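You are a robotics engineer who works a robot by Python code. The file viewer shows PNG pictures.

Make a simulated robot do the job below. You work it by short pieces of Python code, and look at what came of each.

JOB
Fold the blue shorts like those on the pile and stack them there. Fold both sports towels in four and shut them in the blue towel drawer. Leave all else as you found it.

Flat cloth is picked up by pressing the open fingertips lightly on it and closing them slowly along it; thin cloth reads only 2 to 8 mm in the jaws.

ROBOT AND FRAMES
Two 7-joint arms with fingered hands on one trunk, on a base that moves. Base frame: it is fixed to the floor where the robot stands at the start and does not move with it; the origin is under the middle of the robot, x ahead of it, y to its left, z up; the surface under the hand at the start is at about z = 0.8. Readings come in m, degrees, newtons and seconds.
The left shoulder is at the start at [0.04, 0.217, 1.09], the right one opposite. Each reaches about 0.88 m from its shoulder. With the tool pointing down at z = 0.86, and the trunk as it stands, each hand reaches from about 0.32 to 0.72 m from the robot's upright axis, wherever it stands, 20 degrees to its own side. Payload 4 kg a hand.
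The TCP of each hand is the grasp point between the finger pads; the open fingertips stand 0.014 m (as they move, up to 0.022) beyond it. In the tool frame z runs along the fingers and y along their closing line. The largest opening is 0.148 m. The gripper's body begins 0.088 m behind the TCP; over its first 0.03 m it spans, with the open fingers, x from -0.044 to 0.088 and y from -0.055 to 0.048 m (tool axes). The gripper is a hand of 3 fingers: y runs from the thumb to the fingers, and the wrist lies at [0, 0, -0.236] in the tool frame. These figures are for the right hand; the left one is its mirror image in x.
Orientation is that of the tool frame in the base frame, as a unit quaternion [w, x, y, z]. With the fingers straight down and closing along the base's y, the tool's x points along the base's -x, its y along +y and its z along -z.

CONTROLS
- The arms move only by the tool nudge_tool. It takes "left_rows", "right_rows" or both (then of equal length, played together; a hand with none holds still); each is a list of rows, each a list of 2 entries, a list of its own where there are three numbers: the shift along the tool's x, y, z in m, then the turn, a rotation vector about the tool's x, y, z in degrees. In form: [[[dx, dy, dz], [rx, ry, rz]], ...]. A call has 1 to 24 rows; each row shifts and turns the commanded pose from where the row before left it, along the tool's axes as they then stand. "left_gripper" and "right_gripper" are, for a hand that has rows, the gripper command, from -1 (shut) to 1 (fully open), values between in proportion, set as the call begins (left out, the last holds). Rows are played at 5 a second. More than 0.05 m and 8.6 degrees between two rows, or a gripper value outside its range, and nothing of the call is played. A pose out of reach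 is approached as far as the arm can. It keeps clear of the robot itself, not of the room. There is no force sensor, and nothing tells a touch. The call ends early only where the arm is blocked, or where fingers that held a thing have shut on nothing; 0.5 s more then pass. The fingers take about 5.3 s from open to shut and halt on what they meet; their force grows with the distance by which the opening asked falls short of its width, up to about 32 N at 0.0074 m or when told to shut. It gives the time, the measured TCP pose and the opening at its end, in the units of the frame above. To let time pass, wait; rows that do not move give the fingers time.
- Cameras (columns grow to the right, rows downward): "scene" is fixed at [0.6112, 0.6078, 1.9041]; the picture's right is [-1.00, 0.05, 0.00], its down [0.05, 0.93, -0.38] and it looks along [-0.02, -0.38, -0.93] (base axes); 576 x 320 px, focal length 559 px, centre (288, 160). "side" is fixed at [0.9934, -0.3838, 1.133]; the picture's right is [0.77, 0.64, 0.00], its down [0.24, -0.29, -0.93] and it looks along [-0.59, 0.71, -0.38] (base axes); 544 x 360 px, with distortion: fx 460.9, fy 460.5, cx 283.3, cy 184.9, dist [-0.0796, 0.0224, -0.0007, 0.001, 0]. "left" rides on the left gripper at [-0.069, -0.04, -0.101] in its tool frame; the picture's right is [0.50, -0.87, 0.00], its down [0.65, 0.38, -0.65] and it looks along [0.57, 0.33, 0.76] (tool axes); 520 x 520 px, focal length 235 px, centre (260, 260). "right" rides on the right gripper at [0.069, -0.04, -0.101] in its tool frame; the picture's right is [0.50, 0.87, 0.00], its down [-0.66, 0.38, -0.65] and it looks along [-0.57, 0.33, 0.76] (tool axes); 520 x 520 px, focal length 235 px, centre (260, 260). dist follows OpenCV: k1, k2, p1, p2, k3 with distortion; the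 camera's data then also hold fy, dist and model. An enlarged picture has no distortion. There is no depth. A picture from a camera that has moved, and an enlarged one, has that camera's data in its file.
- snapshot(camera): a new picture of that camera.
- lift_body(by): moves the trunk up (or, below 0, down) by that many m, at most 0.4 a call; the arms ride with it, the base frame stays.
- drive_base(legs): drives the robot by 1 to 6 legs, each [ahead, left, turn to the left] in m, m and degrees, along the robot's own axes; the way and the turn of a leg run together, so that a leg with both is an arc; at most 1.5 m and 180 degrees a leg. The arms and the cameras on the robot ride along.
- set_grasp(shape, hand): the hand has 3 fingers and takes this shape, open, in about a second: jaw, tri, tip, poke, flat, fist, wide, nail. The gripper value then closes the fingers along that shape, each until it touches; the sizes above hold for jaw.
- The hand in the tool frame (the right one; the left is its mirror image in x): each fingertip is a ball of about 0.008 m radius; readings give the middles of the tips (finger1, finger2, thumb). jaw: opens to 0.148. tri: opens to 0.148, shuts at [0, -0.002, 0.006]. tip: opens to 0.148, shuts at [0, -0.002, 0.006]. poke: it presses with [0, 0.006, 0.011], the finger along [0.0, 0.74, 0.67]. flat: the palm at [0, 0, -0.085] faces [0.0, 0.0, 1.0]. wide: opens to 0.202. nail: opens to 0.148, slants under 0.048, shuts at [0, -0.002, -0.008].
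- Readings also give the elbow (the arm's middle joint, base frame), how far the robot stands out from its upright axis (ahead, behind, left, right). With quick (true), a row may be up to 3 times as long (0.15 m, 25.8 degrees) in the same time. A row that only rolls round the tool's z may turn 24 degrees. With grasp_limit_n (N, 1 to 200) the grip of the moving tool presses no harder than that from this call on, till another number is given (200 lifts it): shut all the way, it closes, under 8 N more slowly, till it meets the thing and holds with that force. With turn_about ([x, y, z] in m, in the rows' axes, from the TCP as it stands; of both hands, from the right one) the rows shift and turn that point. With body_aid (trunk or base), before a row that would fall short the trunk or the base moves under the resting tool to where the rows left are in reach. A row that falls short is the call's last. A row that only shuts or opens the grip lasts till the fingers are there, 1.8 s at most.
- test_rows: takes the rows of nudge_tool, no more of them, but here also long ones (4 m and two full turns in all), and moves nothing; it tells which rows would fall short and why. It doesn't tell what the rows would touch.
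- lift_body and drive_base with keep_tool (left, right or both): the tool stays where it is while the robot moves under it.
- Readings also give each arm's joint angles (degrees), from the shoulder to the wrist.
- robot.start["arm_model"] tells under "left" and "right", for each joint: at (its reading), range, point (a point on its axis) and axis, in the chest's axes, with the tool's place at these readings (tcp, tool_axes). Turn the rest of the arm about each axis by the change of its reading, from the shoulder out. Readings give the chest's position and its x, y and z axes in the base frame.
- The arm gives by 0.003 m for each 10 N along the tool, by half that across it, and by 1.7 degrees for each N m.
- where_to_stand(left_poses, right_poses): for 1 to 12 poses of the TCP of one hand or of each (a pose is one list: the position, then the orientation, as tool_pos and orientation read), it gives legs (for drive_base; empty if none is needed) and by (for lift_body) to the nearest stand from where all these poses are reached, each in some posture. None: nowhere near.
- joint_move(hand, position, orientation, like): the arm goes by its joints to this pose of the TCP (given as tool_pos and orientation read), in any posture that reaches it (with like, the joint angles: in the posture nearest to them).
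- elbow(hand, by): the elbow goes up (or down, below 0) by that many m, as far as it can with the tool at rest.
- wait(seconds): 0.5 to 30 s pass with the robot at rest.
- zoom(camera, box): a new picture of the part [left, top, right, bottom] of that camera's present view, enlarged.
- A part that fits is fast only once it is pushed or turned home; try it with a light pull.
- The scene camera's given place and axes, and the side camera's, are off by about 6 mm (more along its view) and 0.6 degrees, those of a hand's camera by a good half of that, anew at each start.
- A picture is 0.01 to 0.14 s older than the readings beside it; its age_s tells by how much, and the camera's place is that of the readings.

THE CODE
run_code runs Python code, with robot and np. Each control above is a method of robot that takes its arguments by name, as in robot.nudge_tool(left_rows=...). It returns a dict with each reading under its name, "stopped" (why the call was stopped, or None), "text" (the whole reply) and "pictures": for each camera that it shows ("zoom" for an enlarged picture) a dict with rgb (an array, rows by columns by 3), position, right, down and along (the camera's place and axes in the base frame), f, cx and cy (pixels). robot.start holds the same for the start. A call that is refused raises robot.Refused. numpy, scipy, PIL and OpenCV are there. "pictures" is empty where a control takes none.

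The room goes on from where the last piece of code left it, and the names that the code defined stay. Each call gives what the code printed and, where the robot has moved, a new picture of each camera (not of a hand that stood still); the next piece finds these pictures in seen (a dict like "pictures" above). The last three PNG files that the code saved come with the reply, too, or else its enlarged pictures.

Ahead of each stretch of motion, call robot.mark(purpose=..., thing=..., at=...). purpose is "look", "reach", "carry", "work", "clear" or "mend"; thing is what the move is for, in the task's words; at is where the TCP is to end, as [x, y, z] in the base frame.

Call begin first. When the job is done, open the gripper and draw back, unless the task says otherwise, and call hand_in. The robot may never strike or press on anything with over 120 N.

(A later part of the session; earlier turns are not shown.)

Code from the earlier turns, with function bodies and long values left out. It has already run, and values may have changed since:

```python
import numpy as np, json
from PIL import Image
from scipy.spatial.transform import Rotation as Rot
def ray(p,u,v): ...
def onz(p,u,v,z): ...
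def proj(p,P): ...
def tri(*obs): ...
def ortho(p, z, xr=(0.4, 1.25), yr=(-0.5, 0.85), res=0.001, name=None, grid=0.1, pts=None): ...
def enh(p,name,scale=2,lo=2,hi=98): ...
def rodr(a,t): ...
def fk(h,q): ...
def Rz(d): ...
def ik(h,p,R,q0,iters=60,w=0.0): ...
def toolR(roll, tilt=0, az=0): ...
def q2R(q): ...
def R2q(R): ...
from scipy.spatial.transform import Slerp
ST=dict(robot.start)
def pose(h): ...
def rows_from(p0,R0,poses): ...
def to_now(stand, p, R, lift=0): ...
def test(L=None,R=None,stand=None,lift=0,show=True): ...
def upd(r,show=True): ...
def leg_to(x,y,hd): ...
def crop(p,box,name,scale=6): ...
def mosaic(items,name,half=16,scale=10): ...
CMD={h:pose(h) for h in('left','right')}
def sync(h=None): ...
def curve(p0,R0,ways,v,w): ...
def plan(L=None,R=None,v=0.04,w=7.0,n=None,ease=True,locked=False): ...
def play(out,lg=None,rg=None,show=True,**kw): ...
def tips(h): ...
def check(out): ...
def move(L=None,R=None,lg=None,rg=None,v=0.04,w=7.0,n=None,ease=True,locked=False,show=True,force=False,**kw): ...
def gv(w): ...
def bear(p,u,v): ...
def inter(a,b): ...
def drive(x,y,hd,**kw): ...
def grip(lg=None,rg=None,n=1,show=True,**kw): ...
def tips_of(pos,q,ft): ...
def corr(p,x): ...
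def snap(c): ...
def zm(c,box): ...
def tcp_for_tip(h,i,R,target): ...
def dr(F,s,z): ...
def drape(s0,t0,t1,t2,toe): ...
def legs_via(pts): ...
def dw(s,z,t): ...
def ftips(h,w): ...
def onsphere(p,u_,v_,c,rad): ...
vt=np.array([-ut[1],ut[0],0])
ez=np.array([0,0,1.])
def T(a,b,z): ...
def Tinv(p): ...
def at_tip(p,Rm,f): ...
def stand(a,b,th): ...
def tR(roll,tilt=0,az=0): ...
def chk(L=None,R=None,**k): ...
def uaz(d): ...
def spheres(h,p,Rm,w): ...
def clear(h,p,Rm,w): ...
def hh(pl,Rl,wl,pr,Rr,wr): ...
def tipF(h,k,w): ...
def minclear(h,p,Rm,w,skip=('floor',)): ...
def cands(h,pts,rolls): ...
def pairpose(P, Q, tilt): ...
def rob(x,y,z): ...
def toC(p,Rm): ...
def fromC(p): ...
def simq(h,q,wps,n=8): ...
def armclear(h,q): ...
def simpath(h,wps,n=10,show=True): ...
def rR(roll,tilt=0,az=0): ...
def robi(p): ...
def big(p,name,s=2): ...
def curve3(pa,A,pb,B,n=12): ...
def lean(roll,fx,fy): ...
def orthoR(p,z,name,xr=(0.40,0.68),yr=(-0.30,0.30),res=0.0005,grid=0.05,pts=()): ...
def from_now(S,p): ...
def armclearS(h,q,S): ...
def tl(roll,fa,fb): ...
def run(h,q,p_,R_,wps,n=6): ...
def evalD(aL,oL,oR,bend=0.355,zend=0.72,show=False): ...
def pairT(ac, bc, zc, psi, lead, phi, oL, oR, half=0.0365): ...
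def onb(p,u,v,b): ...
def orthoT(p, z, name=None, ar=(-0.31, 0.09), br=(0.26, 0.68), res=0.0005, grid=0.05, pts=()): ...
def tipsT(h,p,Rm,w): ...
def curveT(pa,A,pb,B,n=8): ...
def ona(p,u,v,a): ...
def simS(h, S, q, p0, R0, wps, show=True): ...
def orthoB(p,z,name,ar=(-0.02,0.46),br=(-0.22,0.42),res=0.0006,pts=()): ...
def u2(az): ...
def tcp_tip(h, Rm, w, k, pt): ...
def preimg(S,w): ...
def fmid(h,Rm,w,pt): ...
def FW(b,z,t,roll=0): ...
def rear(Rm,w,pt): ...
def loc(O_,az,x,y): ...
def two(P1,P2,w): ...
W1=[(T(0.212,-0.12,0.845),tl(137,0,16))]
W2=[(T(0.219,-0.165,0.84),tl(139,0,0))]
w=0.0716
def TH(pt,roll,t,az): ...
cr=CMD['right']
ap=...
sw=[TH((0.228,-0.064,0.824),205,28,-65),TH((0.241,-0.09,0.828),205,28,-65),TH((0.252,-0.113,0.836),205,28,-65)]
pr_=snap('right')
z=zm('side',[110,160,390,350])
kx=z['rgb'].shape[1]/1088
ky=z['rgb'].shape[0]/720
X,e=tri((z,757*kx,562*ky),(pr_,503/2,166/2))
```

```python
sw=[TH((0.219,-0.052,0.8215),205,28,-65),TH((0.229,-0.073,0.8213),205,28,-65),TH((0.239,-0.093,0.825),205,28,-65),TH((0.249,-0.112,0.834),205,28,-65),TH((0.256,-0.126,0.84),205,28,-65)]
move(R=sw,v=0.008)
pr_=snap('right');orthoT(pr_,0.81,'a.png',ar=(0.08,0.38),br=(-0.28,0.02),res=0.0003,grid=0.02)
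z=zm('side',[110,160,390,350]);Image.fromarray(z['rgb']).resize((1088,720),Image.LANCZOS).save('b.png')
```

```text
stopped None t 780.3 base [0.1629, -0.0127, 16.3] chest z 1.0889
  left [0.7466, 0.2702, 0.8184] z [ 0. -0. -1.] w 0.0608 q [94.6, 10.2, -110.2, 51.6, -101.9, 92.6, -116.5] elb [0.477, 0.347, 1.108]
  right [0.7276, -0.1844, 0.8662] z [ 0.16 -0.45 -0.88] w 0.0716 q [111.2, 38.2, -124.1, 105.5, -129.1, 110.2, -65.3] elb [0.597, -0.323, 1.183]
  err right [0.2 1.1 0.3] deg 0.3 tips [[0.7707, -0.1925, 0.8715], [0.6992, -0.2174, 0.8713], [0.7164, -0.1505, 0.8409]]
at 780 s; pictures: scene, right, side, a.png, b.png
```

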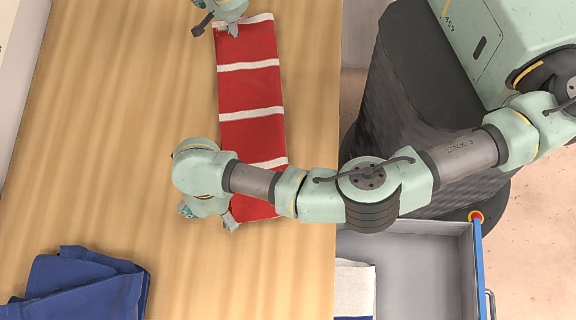

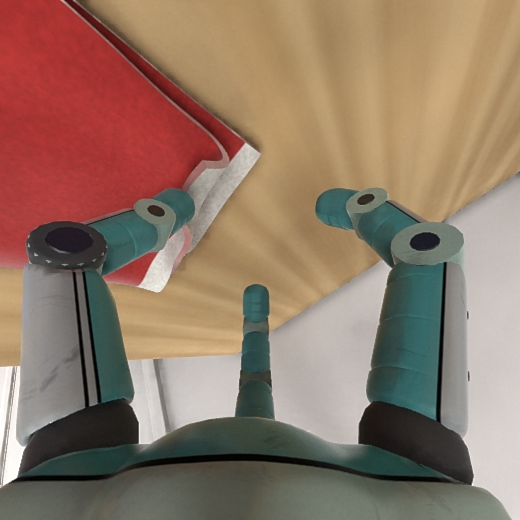

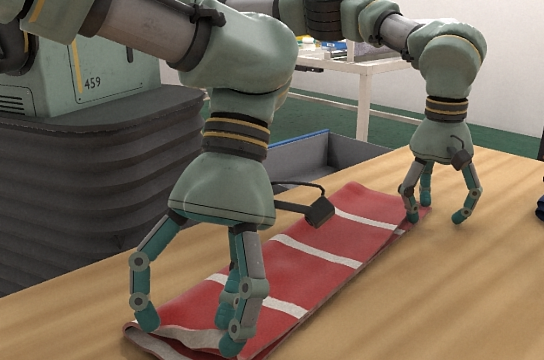

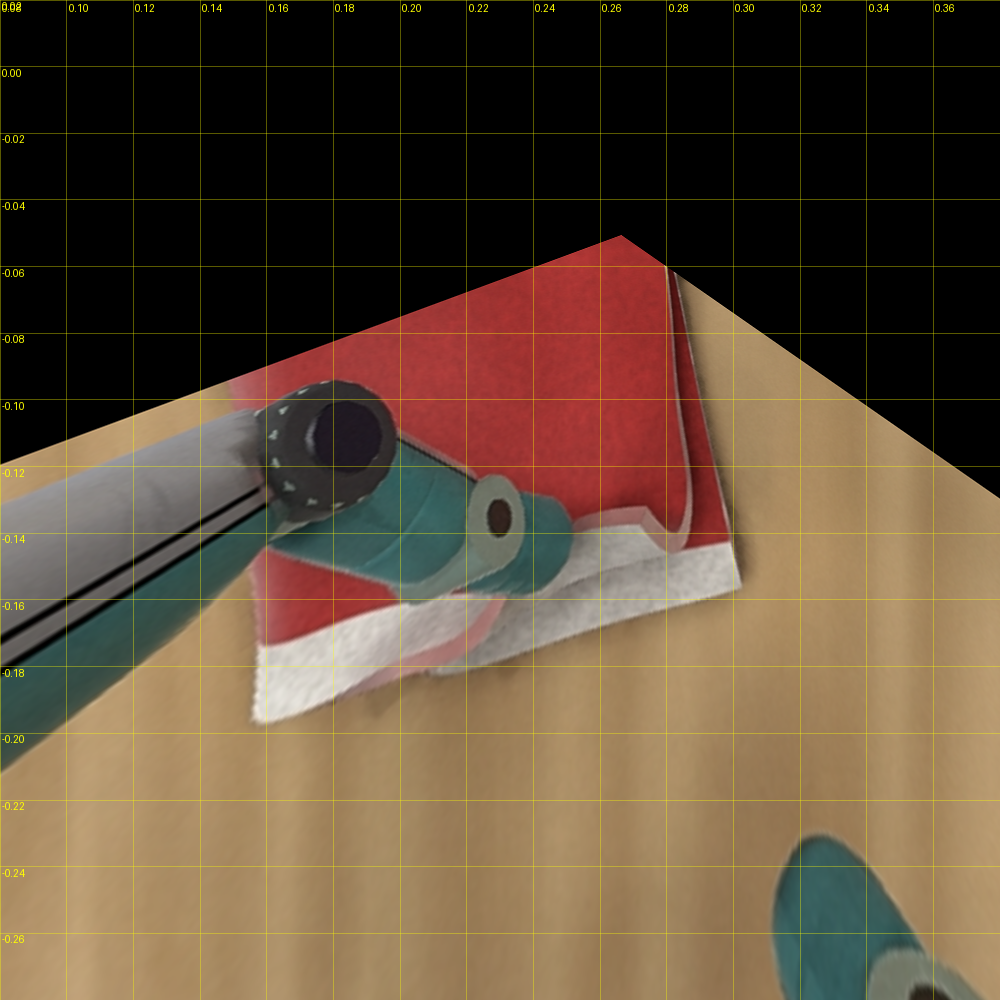

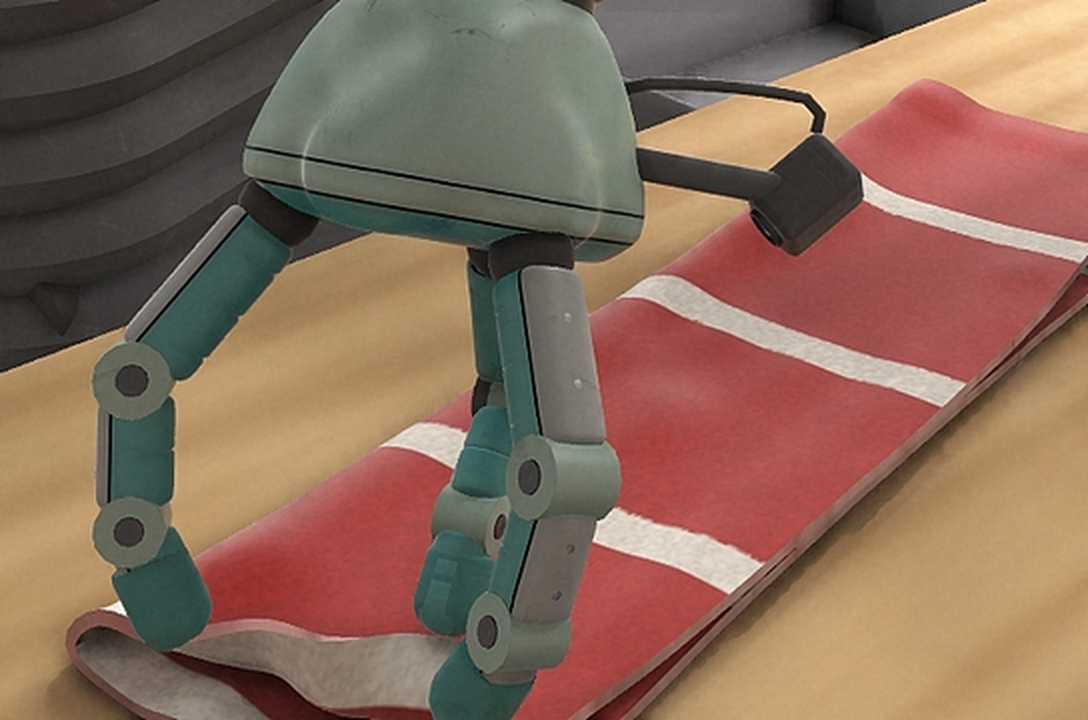

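```python
move(R=[TH((0.261,-0.134,0.829),205,28,-65),TH((0.269,-0.152,0.829),205,28,-65),TH((0.272,-0.162,0.842),205,27,-65)],v=0.008,show=False)
azs=102
ET=np.array([0.139,0.309]);EB=np.array([0.226,-0.173])
cl=CMD['left']
La=[(cl[0]+0.025*ez,cl[1]),(T(0.20,0.298,0.872),tl(-5,0,-2)),(T(*(ET+0.022*u2(azs+180)[:2]),0.875),tR(azs-90,5,azs+180))]
Ra=[(T(0.262,-0.175,0.885),tR(202,20,-68)),(T(0.24,-0.16,0.885),tR(197,6,-75)),(T(*(EB+0.022*u2(azs)[:2]),0.875),tR(azs+90,5,azs))]
print(simpath('left',La),simpath('right',Ra))
robot.mark(purpose='reach',thing='both ends of the red sports towel',at=[float(x) for x in La[-1][0]])
move(L=La,R=Ra,locked=True,v=0.022)
pr_=snap('right');orthoT(pr_,0.81,'a.png',ar=(0.08,0.38),br=(-0.28,0.02),res=0.0003,grid=0.02)
pl_=snap('left');orthoT(pl_,0.81,'b.png',ar=(0.0,0.30),br=(0.1,0.40),res=0.0003,grid=0.02)
z5=zm('scene',[170,0,350,260]);orthoB(z5,0.81,'c.png')
```

```text
left [96.0, 9.0, -110.0, 49.0, -101.0, 95.0, -119.0] 0.0 elbow [-0.029, 0.338, 1.12]
   left [101.0, 19.0, -108.0, 67.0, -102.0, 95.0, -101.0] 0.0001 elbow [-0.064, 0.388, 1.146]
   left [101.0, 29.0, -105.0, 87.0, -104.0, 93.0, -73.0] 0.0001 elbow [-0.106, 0.435, 1.147]
  min clear {'table': 0.197, 'front': 0.312, 'near': 0.276, 'far': 0.368, 'wall': 0.791}
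   right [113.0, 45.0, -121.0, 106.0, -124.0, 108.0, -68.0] 0.0001 elbow [0.144, -0.354, 1.183]
   right [110.0, 52.0, -113.0, 108.0, -116.0, 103.0, -64.0] 0.0002 elbow [0.132, -0.393, 1.162]
   right [105.0, 59.0, -107.0, 111.0, -110.0, 95.0, -58.0] 0.0002 elbow [0.117, -0.428, 1.136]
  min clear {'table': 0.221, 'front': 0.649, 'near': 0.457, 'far': 0.767, 'wall': 0.059}
0.197 0.059
stopped None t 784.4 base [0.1629, -0.0127, 16.3] chest z 1.0889
  left [0.6452, 0.2722, 0.8748] z [ 0.01 -0.08 -1.  ] w 0.0608 q [101.9, 29.2, -105.2, 88.6, -103.8, 92.3, -71.4] elb [0.409, 0.448, 1.15]
  right [0.6796, -0.1727, 0.8753] z [-0.01  0.09 -1.  ] w 0.0716 q [105.6, 59.6, -106.7, 111.9, -110.4, 95.6, -57.9] elb [0.543, -0.4379, 1.138]
  err left [-1.2  1.  -0.2] deg 0.3 tips [[0.6761, 0.2951, 0.8673], [0.6092, 0.2862, 0.8668], [0.6493, 0.2327, 0.8719]]
  err right [0.9 0.7 0.3] deg 0.2 tips [[0.7196, -0.1899, 0.8676], [0.6443, -0.1975, 0.8678], [0.6757, -0.1292, 0.8737]]
at 784 s; pictures: scene, right, left, side, a.png, b.png, c.png
```

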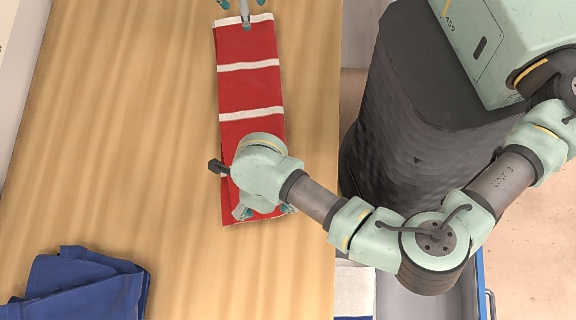

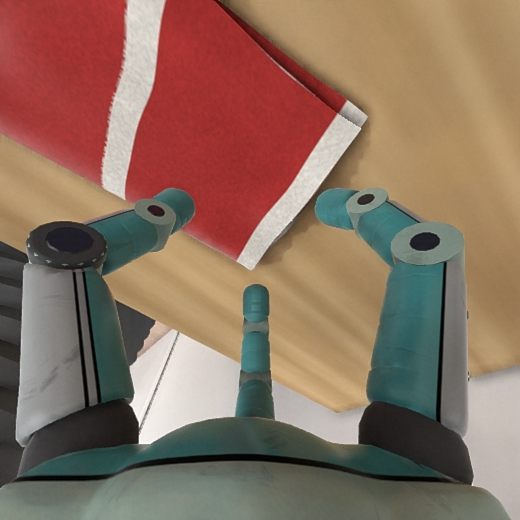

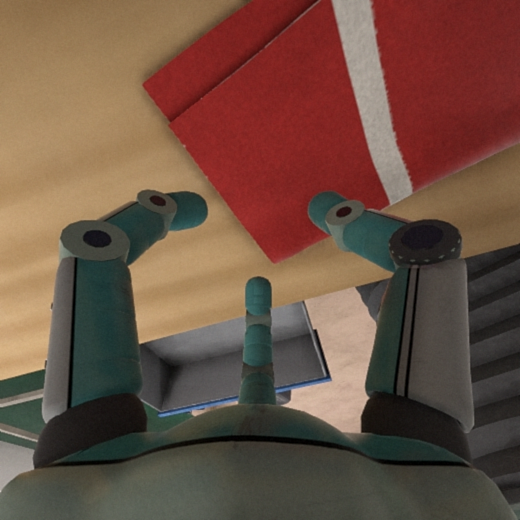

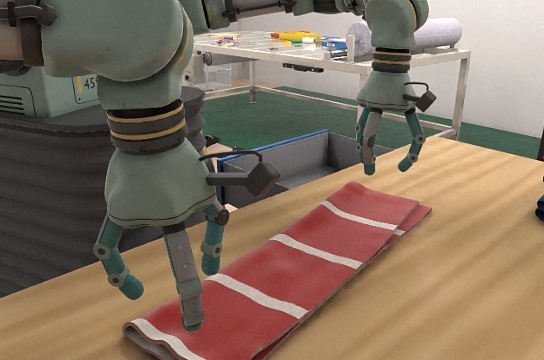

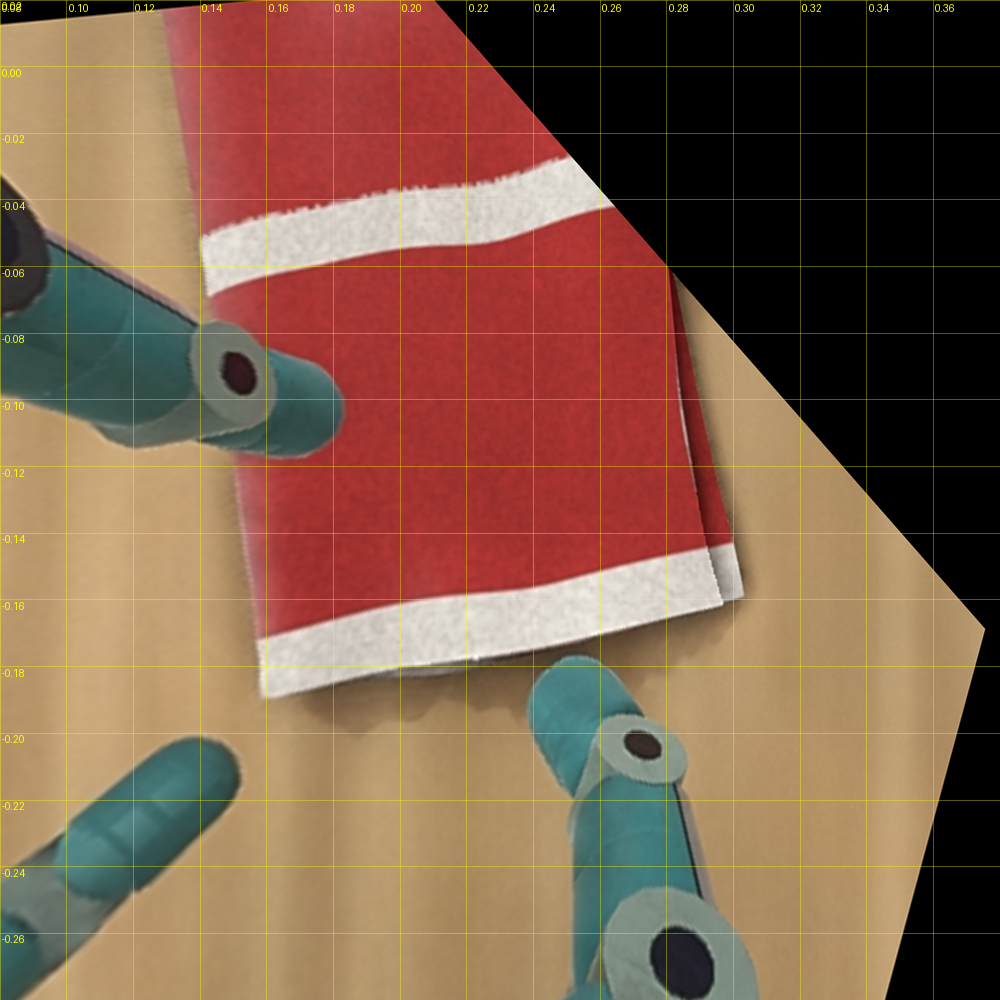

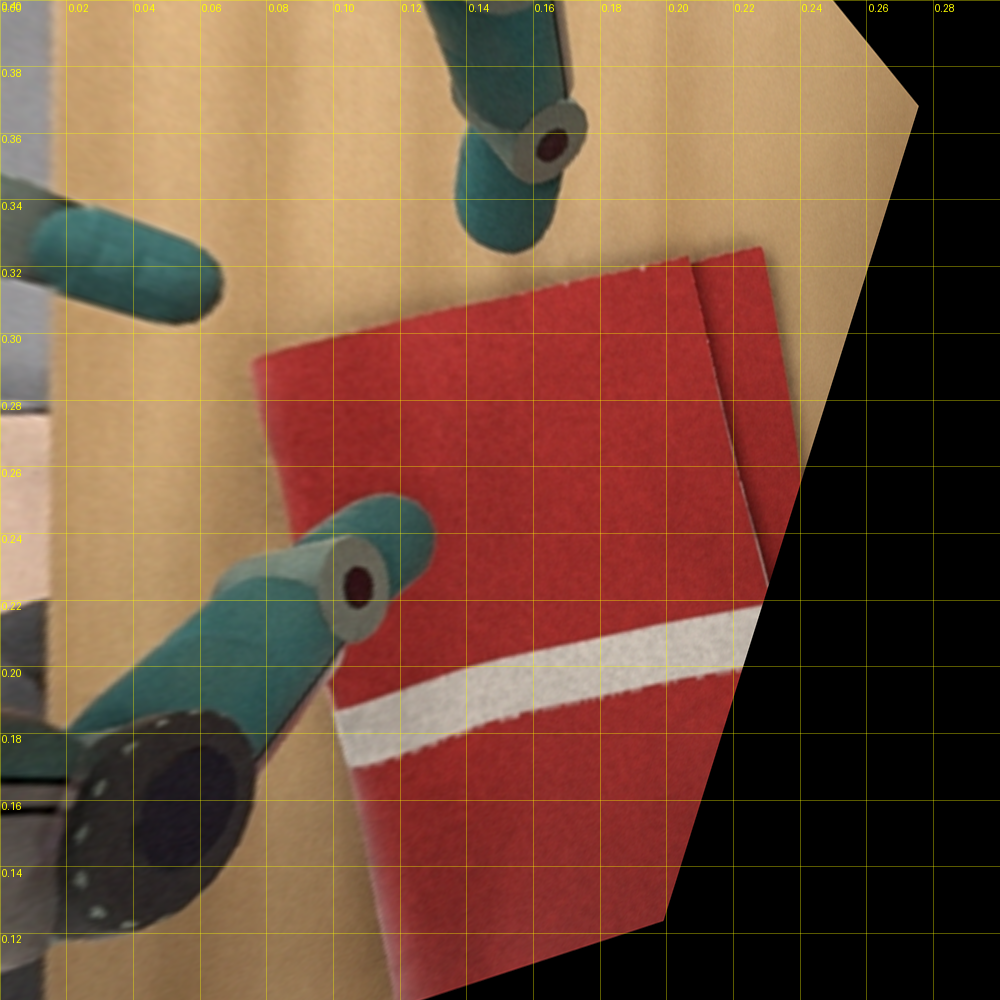

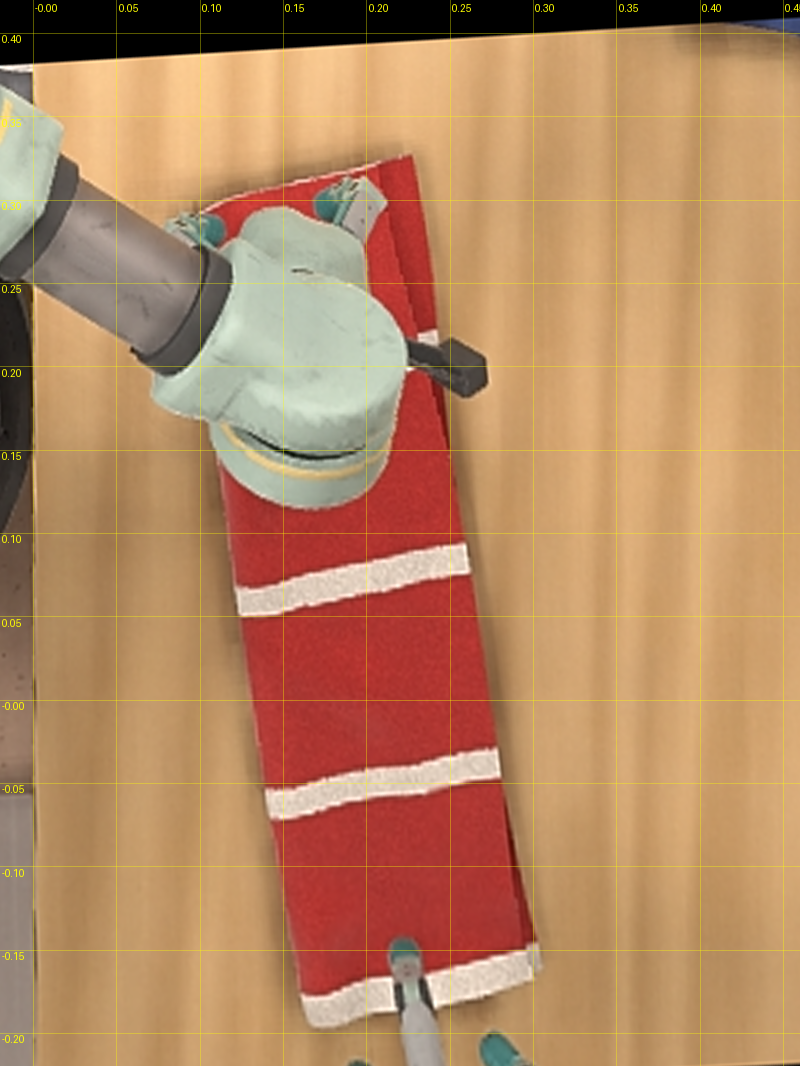

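```python
ET=np.array([0.156,0.311]);EB=np.array([0.231,-0.174]);aL=-77;aR=101
RL=tR(aL+90,5,aL);RR=tR(aR+90,5,aR)
L0=ET+0.024*u2(aL)[:2];R0=EB+0.024*u2(aR)[:2]
L1=L0+0.028*u2(aL)[:2];R1=R0+0.028*u2(aR)[:2]
robot.mark(purpose='reach',thing='both ends of the red sports towel',at=[float(x) for x in T(*L0,0.818)])
move(L=[(T(*L0,0.85),RL),(T(*L0,0.818),RL)],R=[(T(*R0,0.85),RR),(T(*R0,0.818),RR)],lg=gv(0.071),locked=True,v=0.012)
robot.mark(purpose='work',thing='pinch both ends of the red sports towel',at=[float(x) for x in T(*L1,0.8205)])
move(L=[(T(*L1,0.8205),RL)],R=[(T(*R1,0.8205),RR)],lg=-0.97,rg=-0.97,n=11,ease=False,grasp_limit_n=20,show=False)
grip(lg=-0.97,rg=-0.97,n=3)
pl_=snap('left');pr_=snap('right')
Image.fromarray(np.hstack([pl_['rgb'],pr_['rgb']])).resize((1560,780),Image.LANCZOS).save('a.png')
z=zm('side',[110,140,460,360]);Image.fromarray(z['rgb']).resize((1088,720),Image.LANCZOS).save('b.png')
```

```text
stopped None t 786.0 base [0.1629, -0.0127, 16.3] chest z 1.0891
  left [0.6634, 0.2706, 0.8212] z [ 0.01 -0.08 -1.  ] w 0.0702 q [95.8, 26.3, -106.1, 82.8, -105.4, 87.7, -71.1] elb [0.425, 0.435, 1.116]
  right [0.6843, -0.1722, 0.822] z [-0.    0.09 -1.  ] w 0.0716 q [98.3, 59.1, -107.3, 110.9, -113.8, 88.7, -53.8] elb [0.549, -0.434, 1.112]
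  err left [-0.7  1.1  3.2] deg 0.3 tips [[0.6966, 0.2958, 0.8137], [0.6228, 0.2862, 0.8143], [0.6687, 0.2265, 0.819]]
  err right [0.5 0.7 4. ] deg 0.3 tips [[0.7241, -0.19, 0.8147], [0.6486, -0.1964, 0.8142], [0.6812, -0.1286, 0.8203]]
stopped None t 789.5 base [0.1629, -0.0127, 16.3] chest z 1.0889
  left [0.6669, 0.2427, 0.8214] z [ 0.01 -0.09 -1.  ] w 0.0112 q [95.5, 23.6, -105.3, 83.0, -105.6, 87.6, -67.8] elb [0.436, 0.421, 1.115]
  right [0.6822, -0.1428, 0.8227] z [-0.    0.09 -1.  ] w 0.0083 q [97.5, 55.4, -106.1, 111.1, -114.0, 88.5, -49.8] elb [0.564, -0.414, 1.112]
  tips left [[-0.0153, 0.0091, 0.0048], [0.0123, 0.009, 0.0052], [0.0, -0.0102, 0.0062]] err [-0.7  1.   0.9]
  tips right [[0.0132, 0.0094, 0.0056], [-0.0126, 0.0095, 0.0053], [0.0, -0.006, 0.0056]] err [0.9 2.2 2.2]
at 790 s; pictures: scene, right, left, side, a.png, b.png
```

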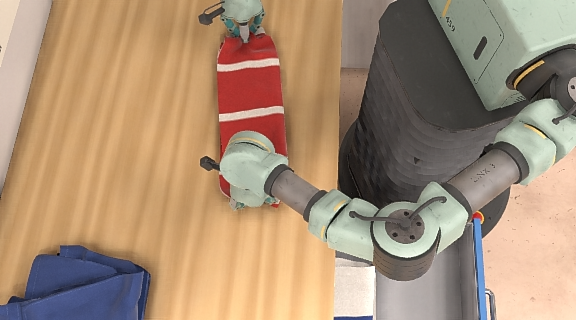

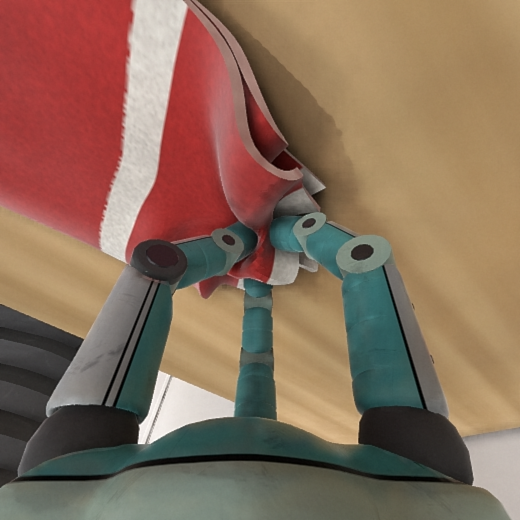

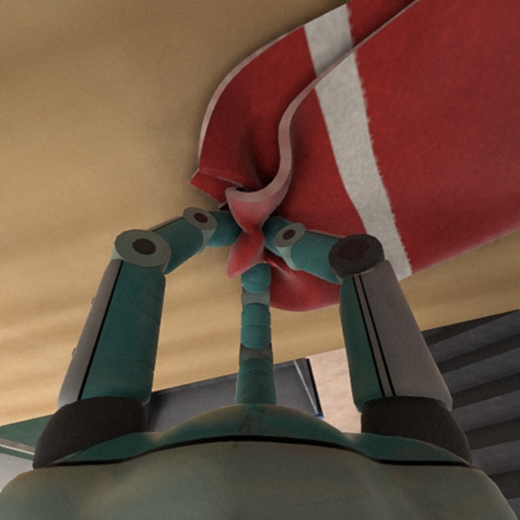

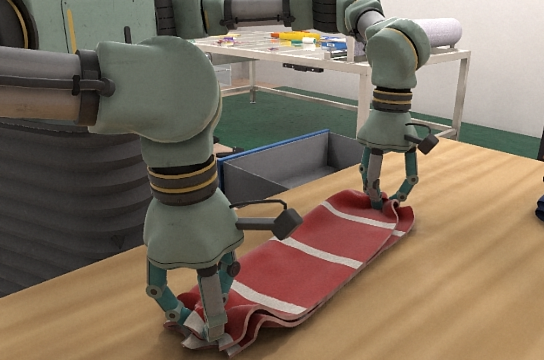

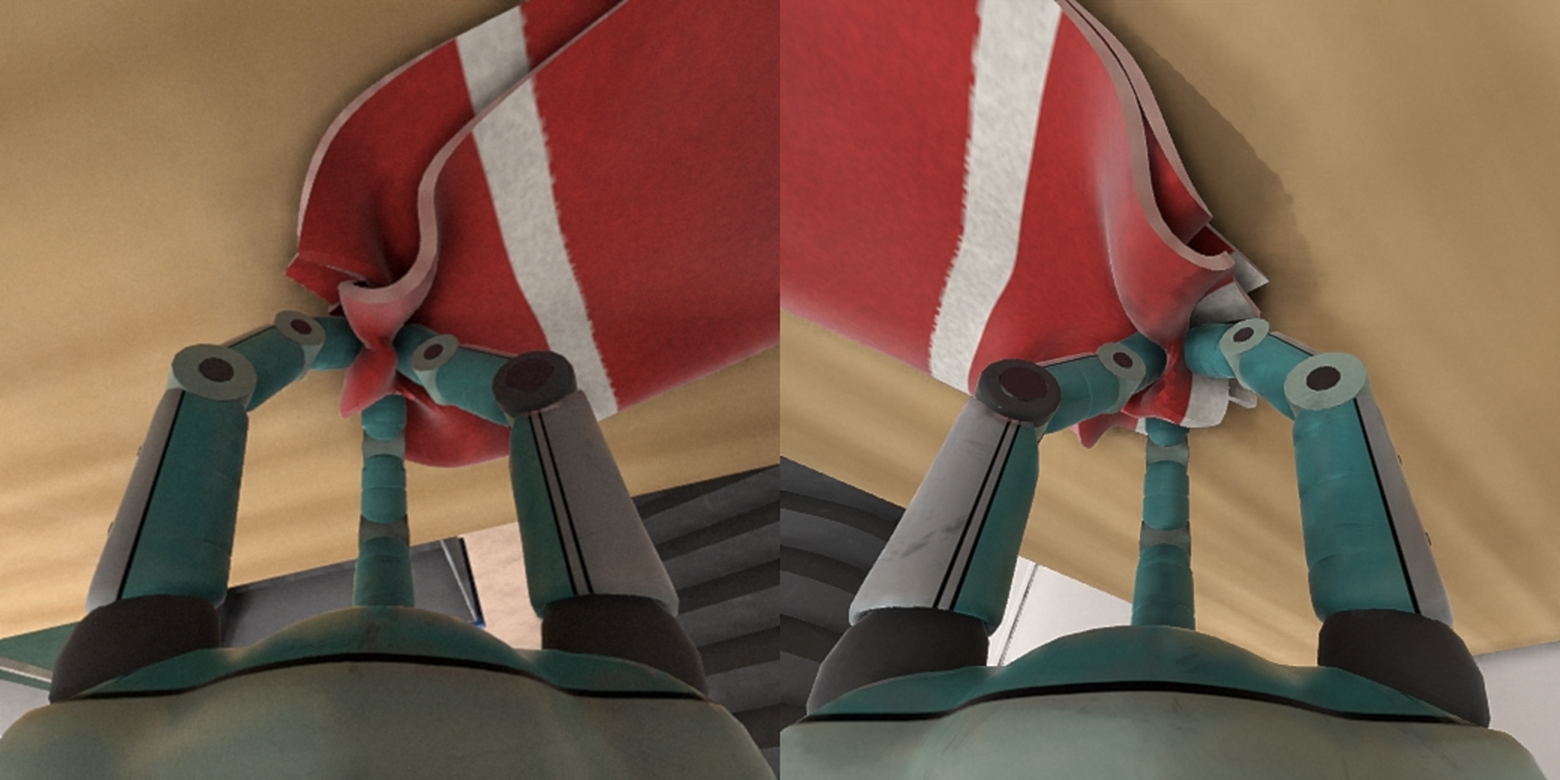

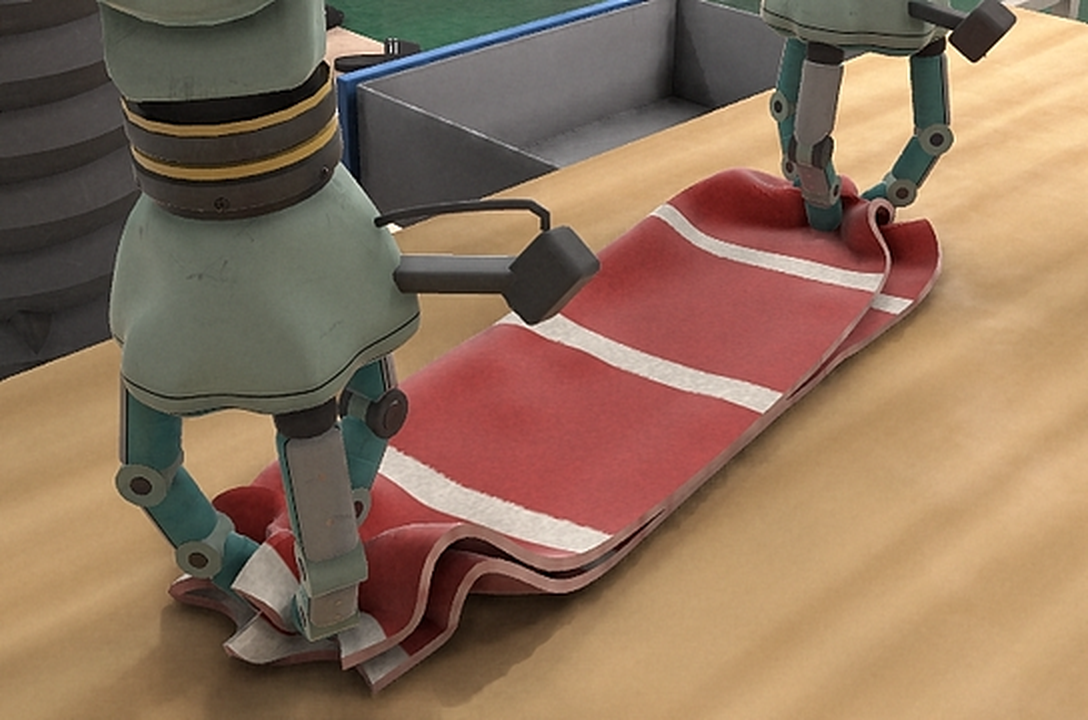

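```python
L2=L1+0.008*u2(aL)[:2];R2=R1+0.008*u2(aR)[:2]
robot.mark(purpose='carry',thing='red sports towel into the blue towel drawer',at=[float(x) for x in T(-0.195,0.41,0.69)])
move(L=[(T(*L2,0.872),RL)],R=[(T(*R2,0.872),RR)],v=0.012)
z=zm('side',[110,230,290,350]);Image.fromarray(z['rgb']).resize((1088,720),Image.LANCZOS).save('a.png')
z=zm('side',[310,140,460,240]);Image.fromarray(z['rgb']).resize((1088,720),Image.LANCZOS).save('b.png')
pl_=snap('left');pr_=snap('right')
Image.fromarray(np.hstack([pl_['rgb'],pr_['rgb']])).resize((1560,780),Image.LANCZOS).save('c.png')
```

```text
stopped None t 791.1 base [0.1629, -0.0127, 16.3] chest z 1.0889
  left [0.6677, 0.2342, 0.8718] z [ 0.01 -0.09 -1.  ] w 0.0112 q [100.6, 22.9, -104.3, 83.3, -103.2, 92.1, -69.2] elb [0.435, 0.416, 1.147]
  right [0.6811, -0.1357, 0.8724] z [-0.    0.09 -1.  ] w 0.0083 q [103.3, 54.6, -104.4, 111.4, -111.1, 94.7, -51.8] elb [0.563, -0.411, 1.137]
  err left [-0.9  0.4 -0.2] deg 0.1 tips [[0.6797, 0.2438, 0.8658], [0.6545, 0.2411, 0.8658], [0.669, 0.2236, 0.8665]]
  err right [0.5 1.4 0.4] deg 0.2 tips [[0.6942, -0.1431, 0.866], [0.6693, -0.1462, 0.8666], [0.6808, -0.1292, 0.868]]
at 791 s; pictures: scene, right, left, side, a.png, b.png, c.png
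```

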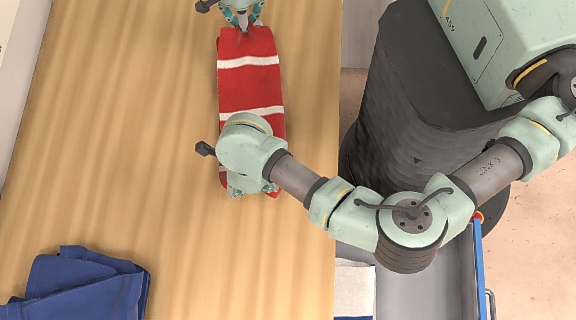

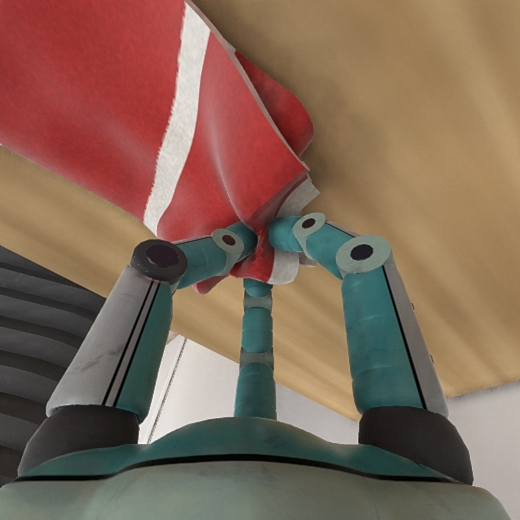

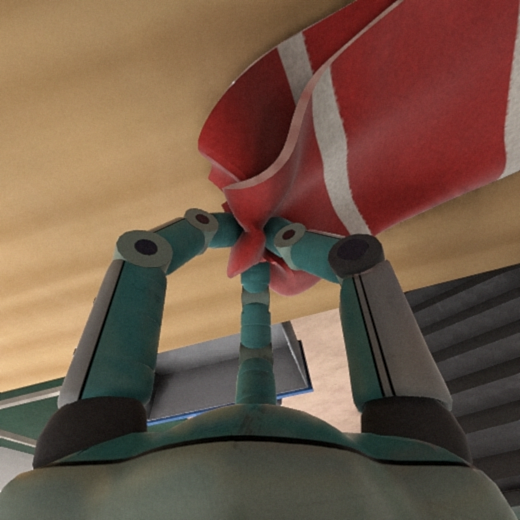

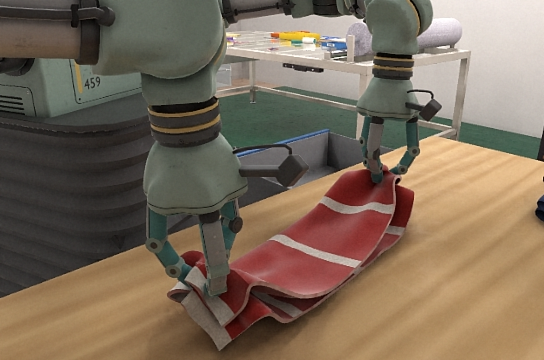

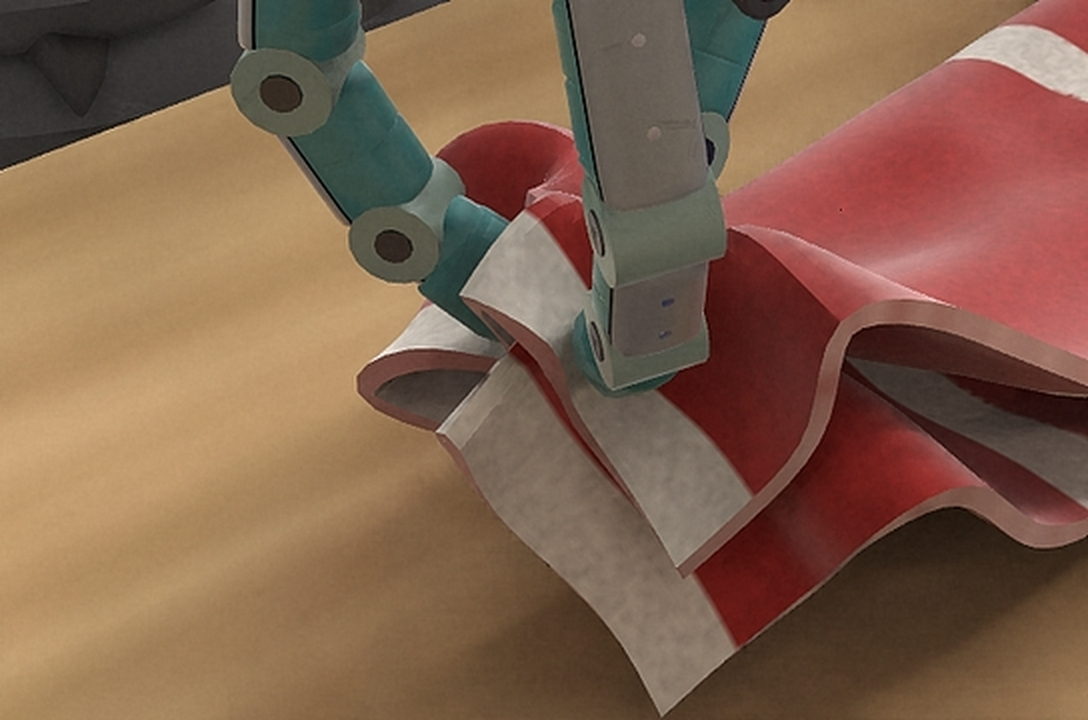

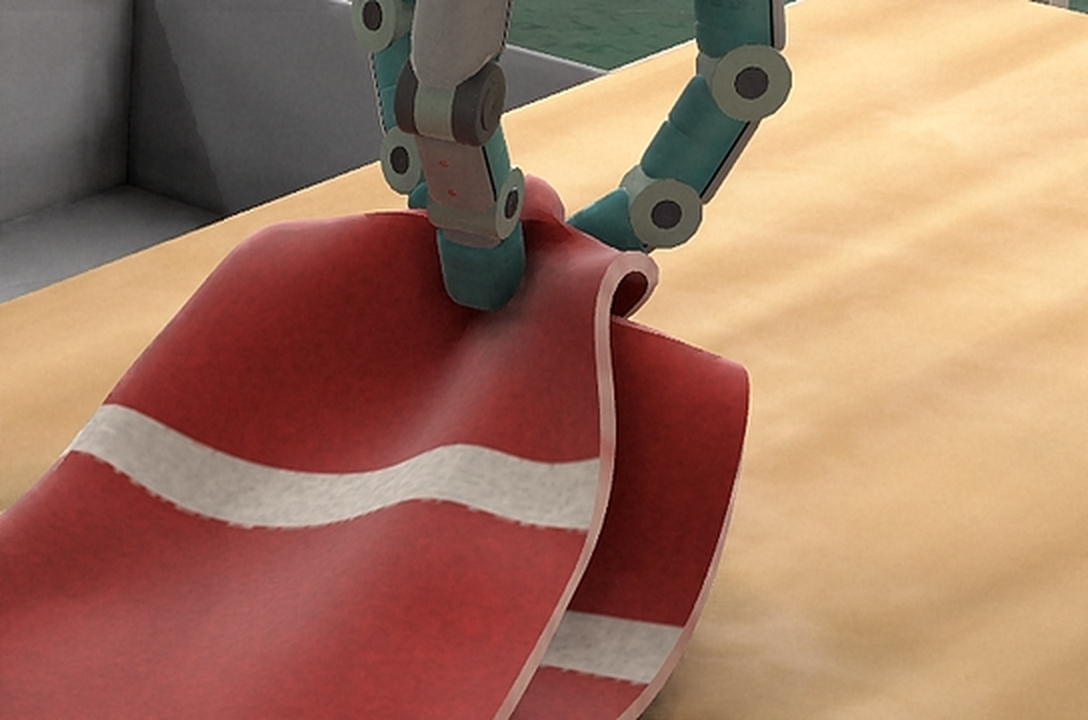

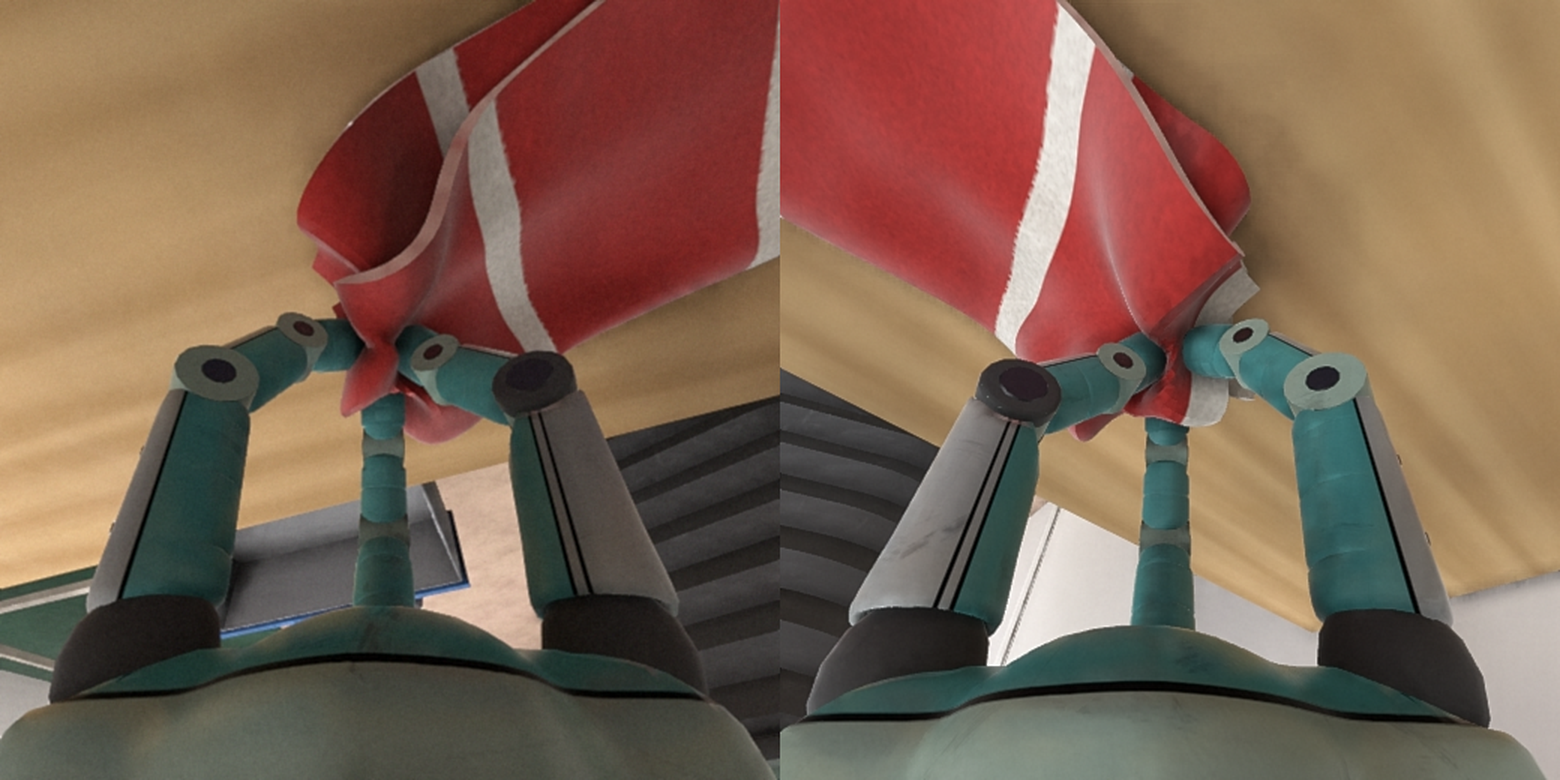

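```python
A=-0.191
def seqs(A):
    HL=(T(A,0.595,1.0),tl(8,0,12));HR=(T(A,0.35,1.0),tl(180,0,8))
    Rw=[(T(A,0.363,0.87),tl(180,0,10)),(T(A,0.366,0.76),tl(180,0,13)),(T(A,0.368,0.722),tl(180,0,14)),(T(A,0.386,0.699),tl(180,0,14)),(T(A,0.404,0.69),tl(180,0,14))]
    Lw=[(T(A,0.596,0.995),tl(8,0,12)),(T(A,0.598,0.982),tl(7,0,12)),(T(A,0.598,0.963),tl(6,0,12)),(T(A,0.61,0.947),tl(5,0,12)),(T(A,0.62,0.941),tl(5,0,12))]
    Lf=[(T(A,0.618,0.885),tl(3,0,12)),(T(A,0.555,0.857),tl(3,0,19)),(T(A,0.485,0.805),tl(3,0,28)),(T(A,0.435,0.745),tl(3,0,34)),(T(A,0.426,0.724),tl(3,0,32))]
    return HL,HR,Rw,Lw,Lf
HL,HR,Rw,Lw,Lf=seqs(A)
for th in (58,64):
    S=stand(-0.306,-0.042,th);print('theta',th)
    pL=preimg(S,HL);pR=preimg(S,HR);print(Tinv(pL[0]).round(3),Tinv(pR[0]).round(3))
    cl=CMD['left'];cr=CMD['right']
    def mid(c,p,f,dz): 
        q=c[0]+(p[0]-c[0])*f;q[2]=dz;return (q,Slerp([0,1],Rot.from_matrix([c[1],p[1]]))(f).as_matrix())
    La=[mid(cl,pL,0.15,0.925),mid(cl,pL,0.55,0.98),pL];Ra=[mid(cr,pR,0.15,0.925),mid(cr,pR,0.55,0.98),pR]
    print([round(float(np.linalg.norm(l[0]-r[0])),3) for l,r in zip([cl]+La,[cr]+Ra)])
    print(simpath('left',La),simpath('right',Ra))
    QL,_=run('left',np.array(ST['left_joint angles']),*cl,La);QR,_=run('right',np.array(ST['right_joint angles']),*cr,Ra)
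    simS('left',S,QL[-1],*HL,[Lw[-1]]+Lf);simS('right',S,QR[-1],*HR,[Rw[1],Rw[-1],(T(A,0.379,0.691),tl(180,0,14))])
print([minclear('right',*x,0.006) for x in Rw],clear('right',T(A,0.379,0.691),tl(180,0,14),0.066),[minclear('left',*x,0.05) for x in Lf])
```

```text
theta 58
[0.158 0.405 1.   ] [0.014 0.206 1.   ]
[0.371, 0.343, 0.28, 0.245]
   left [107.0, 23.0, -106.0, 80.0, -102.0, 98.0, -81.0] 0.0002 elbow [-0.089, 0.406, 1.182]
   left [115.0, 26.0, -111.0, 78.0, -103.0, 102.0, -106.0] 0.0 elbow [-0.113, 0.413, 1.223]
   left [119.0, 30.0, -115.0, 79.0, -106.0, 99.0, -128.0] 0.0003 elbow [-0.142, 0.431, 1.237]
  min clear {'table': 0.252, 'front': 0.326, 'near': 0.298, 'far': 0.384, 'wall': 0.769}
   right [107.0, 48.0, -100.0, 114.0, -109.0, 100.0, -38.0] 0.0002 elbow [0.145, -0.365, 1.162]
   right [109.0, 27.0, -90.0, 113.0, -108.0, 104.0, 1.0] 0.0 elbow [0.161, -0.236, 1.199]
   right [110.0, -0.0, -86.0, 98.0, -111.0, 107.0, 33.0] 0.0 elbow [0.117, -0.072, 1.217]
  min clear {'table': 0.252, 'front': 0.485, 'near': 0.417, 'far': 0.601, 'wall': 0.091}
0.252 0.091
   left [-0.191, 0.62, 0.941] [112.0, 31.0, -116.0, 76.0, -108.0, 93.0, -130.0] clr 0.349
   left [-0.191, 0.618, 0.885] [106.0, 31.0, -116.0, 78.0, -110.0, 88.0, -126.0] clr 0.295
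   left [-0.191, 0.555, 0.857] [107.0, 33.0, -118.0, 100.0, -123.0, 85.0, -102.0] clr 0.260
   left [-0.191, 0.485, 0.805] [103.0, 27.0, -123.0, 117.0, -144.0, 91.0, -76.0] clr 0.197
   left [-0.191, 0.435, 0.745] [95.0, 18.0, -129.0, 122.0, -160.0, 100.0, -61.0] clr 0.115
   left [-0.191, 0.426, 0.724] [93.0, 18.0, -129.0, 121.0, -160.0, 99.0, -60.0] clr 0.098
   em 0.0002
   right [-0.191, 0.366, 0.76] [85.0, -1.0, -104.0, 102.0, -136.0, 88.0, 50.0] clr 0.165
   right [-0.191, 0.404, 0.69] [77.0, -4.0, -107.0, 88.0, -139.0, 81.0, 46.0] clr 0.106
   right [-0.191, 0.379, 0.691] [78.0, -3.0, -108.0, 95.0, -142.0, 83.0, 50.0] clr 0.098
   em 0.0002
theta 64
[0.202 0.354 1.   ] [0.039 0.171 1.   ]
[0.371, 0.34, 0.274, 0.245]
   left [106.0, 22.0, -106.0, 79.0, -101.0, 97.0, -82.0] 0.0003 elbow [-0.082, 0.399, 1.182]
   left [114.0, 20.0, -110.0, 73.0, -102.0, 102.0, -109.0] 0.0001 elbow [-0.09, 0.388, 1.221]
   left [116.0, 22.0, -113.0, 71.0, -104.0, 99.0, -132.0] 0.0 elbow [-0.1, 0.392, 1.234]
  min clear {'table': 0.252, 'front': 0.326, 'near': 0.298, 'far': 0.384, 'wall': 0.768}
   right [107.0, 49.0, -100.0, 113.0, -109.0, 100.0, -38.0] 0.0002 elbow [0.143, -0.37, 1.162]
   right [109.0, 30.0, -91.0, 114.0, -108.0, 104.0, 2.0] 0.0 elbow [0.161, -0.258, 1.197]
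   right [110.0, 6.0, -86.0, 103.0, -111.0, 108.0, 38.0] 0.0 elbow [0.133, -0.107, 1.216]
  min clear {'table': 0.252, 'front': 0.503, 'near': 0.424, 'far': 0.625, 'wall': 0.091}
0.252 0.091
   left [-0.191, 0.62, 0.941] [110.0, 21.0, -114.0, 68.0, -106.0, 93.0, -134.0] clr 0.349
   left [-0.191, 0.618, 0.885] [104.0, 22.0, -114.0, 70.0, -108.0, 88.0, -131.0] clr 0.295
   left [-0.191, 0.555, 0.857] [105.0, 25.0, -116.0, 94.0, -121.0, 84.0, -105.0] clr 0.260
   left [-0.191, 0.485, 0.805] [102.0, 20.0, -121.0, 112.0, -141.0, 89.0, -79.0] clr 0.197
   left [-0.191, 0.435, 0.745] [95.0, 12.0, -128.0, 117.0, -157.0, 97.0, -63.0] clr 0.115
   left [-0.191, 0.426, 0.724] [93.0, 12.0, -128.0, 116.0, -158.0, 96.0, -63.0] clr 0.098
   em 0.0003
   right [-0.191, 0.366, 0.76] [85.0, 5.0, -104.0, 107.0, -139.0, 90.0, 54.0] clr 0.165
   right [-0.191, 0.404, 0.69] [78.0, 2.0, -107.0, 93.0, -142.0, 83.0, 50.0] clr 0.106
   right [-0.191, 0.379, 0.691] [78.0, 4.0, -108.0, 100.0, -144.0, 84.0, 54.0] clr 0.098
   em 0.0002
[0.113, 0.043, 0.035, 0.037, 0.041] {'table': '0.094 cam', 'front': '0.028 kn', 'near': '0.027 palm', 'far': '0.208 kn', 'floor': '0.007 tip'} [0.107, 0.095, 0.059, 0.032, 0.03]
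at 791 s; pictures: none, as the robot has not moved
```

```python
S62=stand(-0.306,-0.042,62)
pL=preimg(S62,HL);pR=preimg(S62,HR)
cl=CMD['left'];cr=CMD['right']
La=[mid(cl,pL,0.15,0.93),mid(cl,pL,0.55,0.985),pL];Ra=[mid(cr,pR,0.15,0.93),mid(cr,pR,0.55,0.985),pR]
out=plan(L=La,R=Ra,locked=True,v=0.024)
print(len(out['left']),check(out),min(hh(pl,Rl,0.011,pr,Rr,0.008) for (pl,Rl),(pr,Rr) in zip(out['left'],out['right'])))
play(out)
z=zm('side',[250,30,500,230]);Image.fromarray(z['rgb']).resize((1088,720),Image.LANCZOS).save('a.png')
print(z['rgb'].shape)
```

```text
18 True (0.113, 'wrist', 'wrist')
stopped None t 795.9 base [0.1629, -0.0127, 16.3] chest z 1.0889
  left [0.6984, 0.3504, 0.9992] z [ 0.15  0.14 -0.98] w 0.0108 q [117.7, 24.8, -114.0, 75.2, -104.9, 98.8, -129.2] elb [0.398, 0.419, 1.239]
  right [0.5235, 0.1796, 0.9999] z [ 0.1   0.1  -0.99] w 0.0079 q [110.4, 4.5, -85.6, 102.8, -111.0, 107.3, 37.1] elb [0.59, -0.109, 1.22]
  err left [-0.7  0.5 -0.8] deg 0.1 tips [[0.7137, 0.3519, 0.9968], [0.6924, 0.3655, 0.9954], [0.6935, 0.3442, 0.992]]
  err right [-0.3  0.8 -0.1] deg 0.4 tips [[0.5294, 0.1666, 0.9937], [0.5092, 0.1797, 0.9933], [0.5285, 0.1841, 0.9958]]
(358, 544, 3)
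at 796 s; pictures: scene, right, left, side, a.png
```

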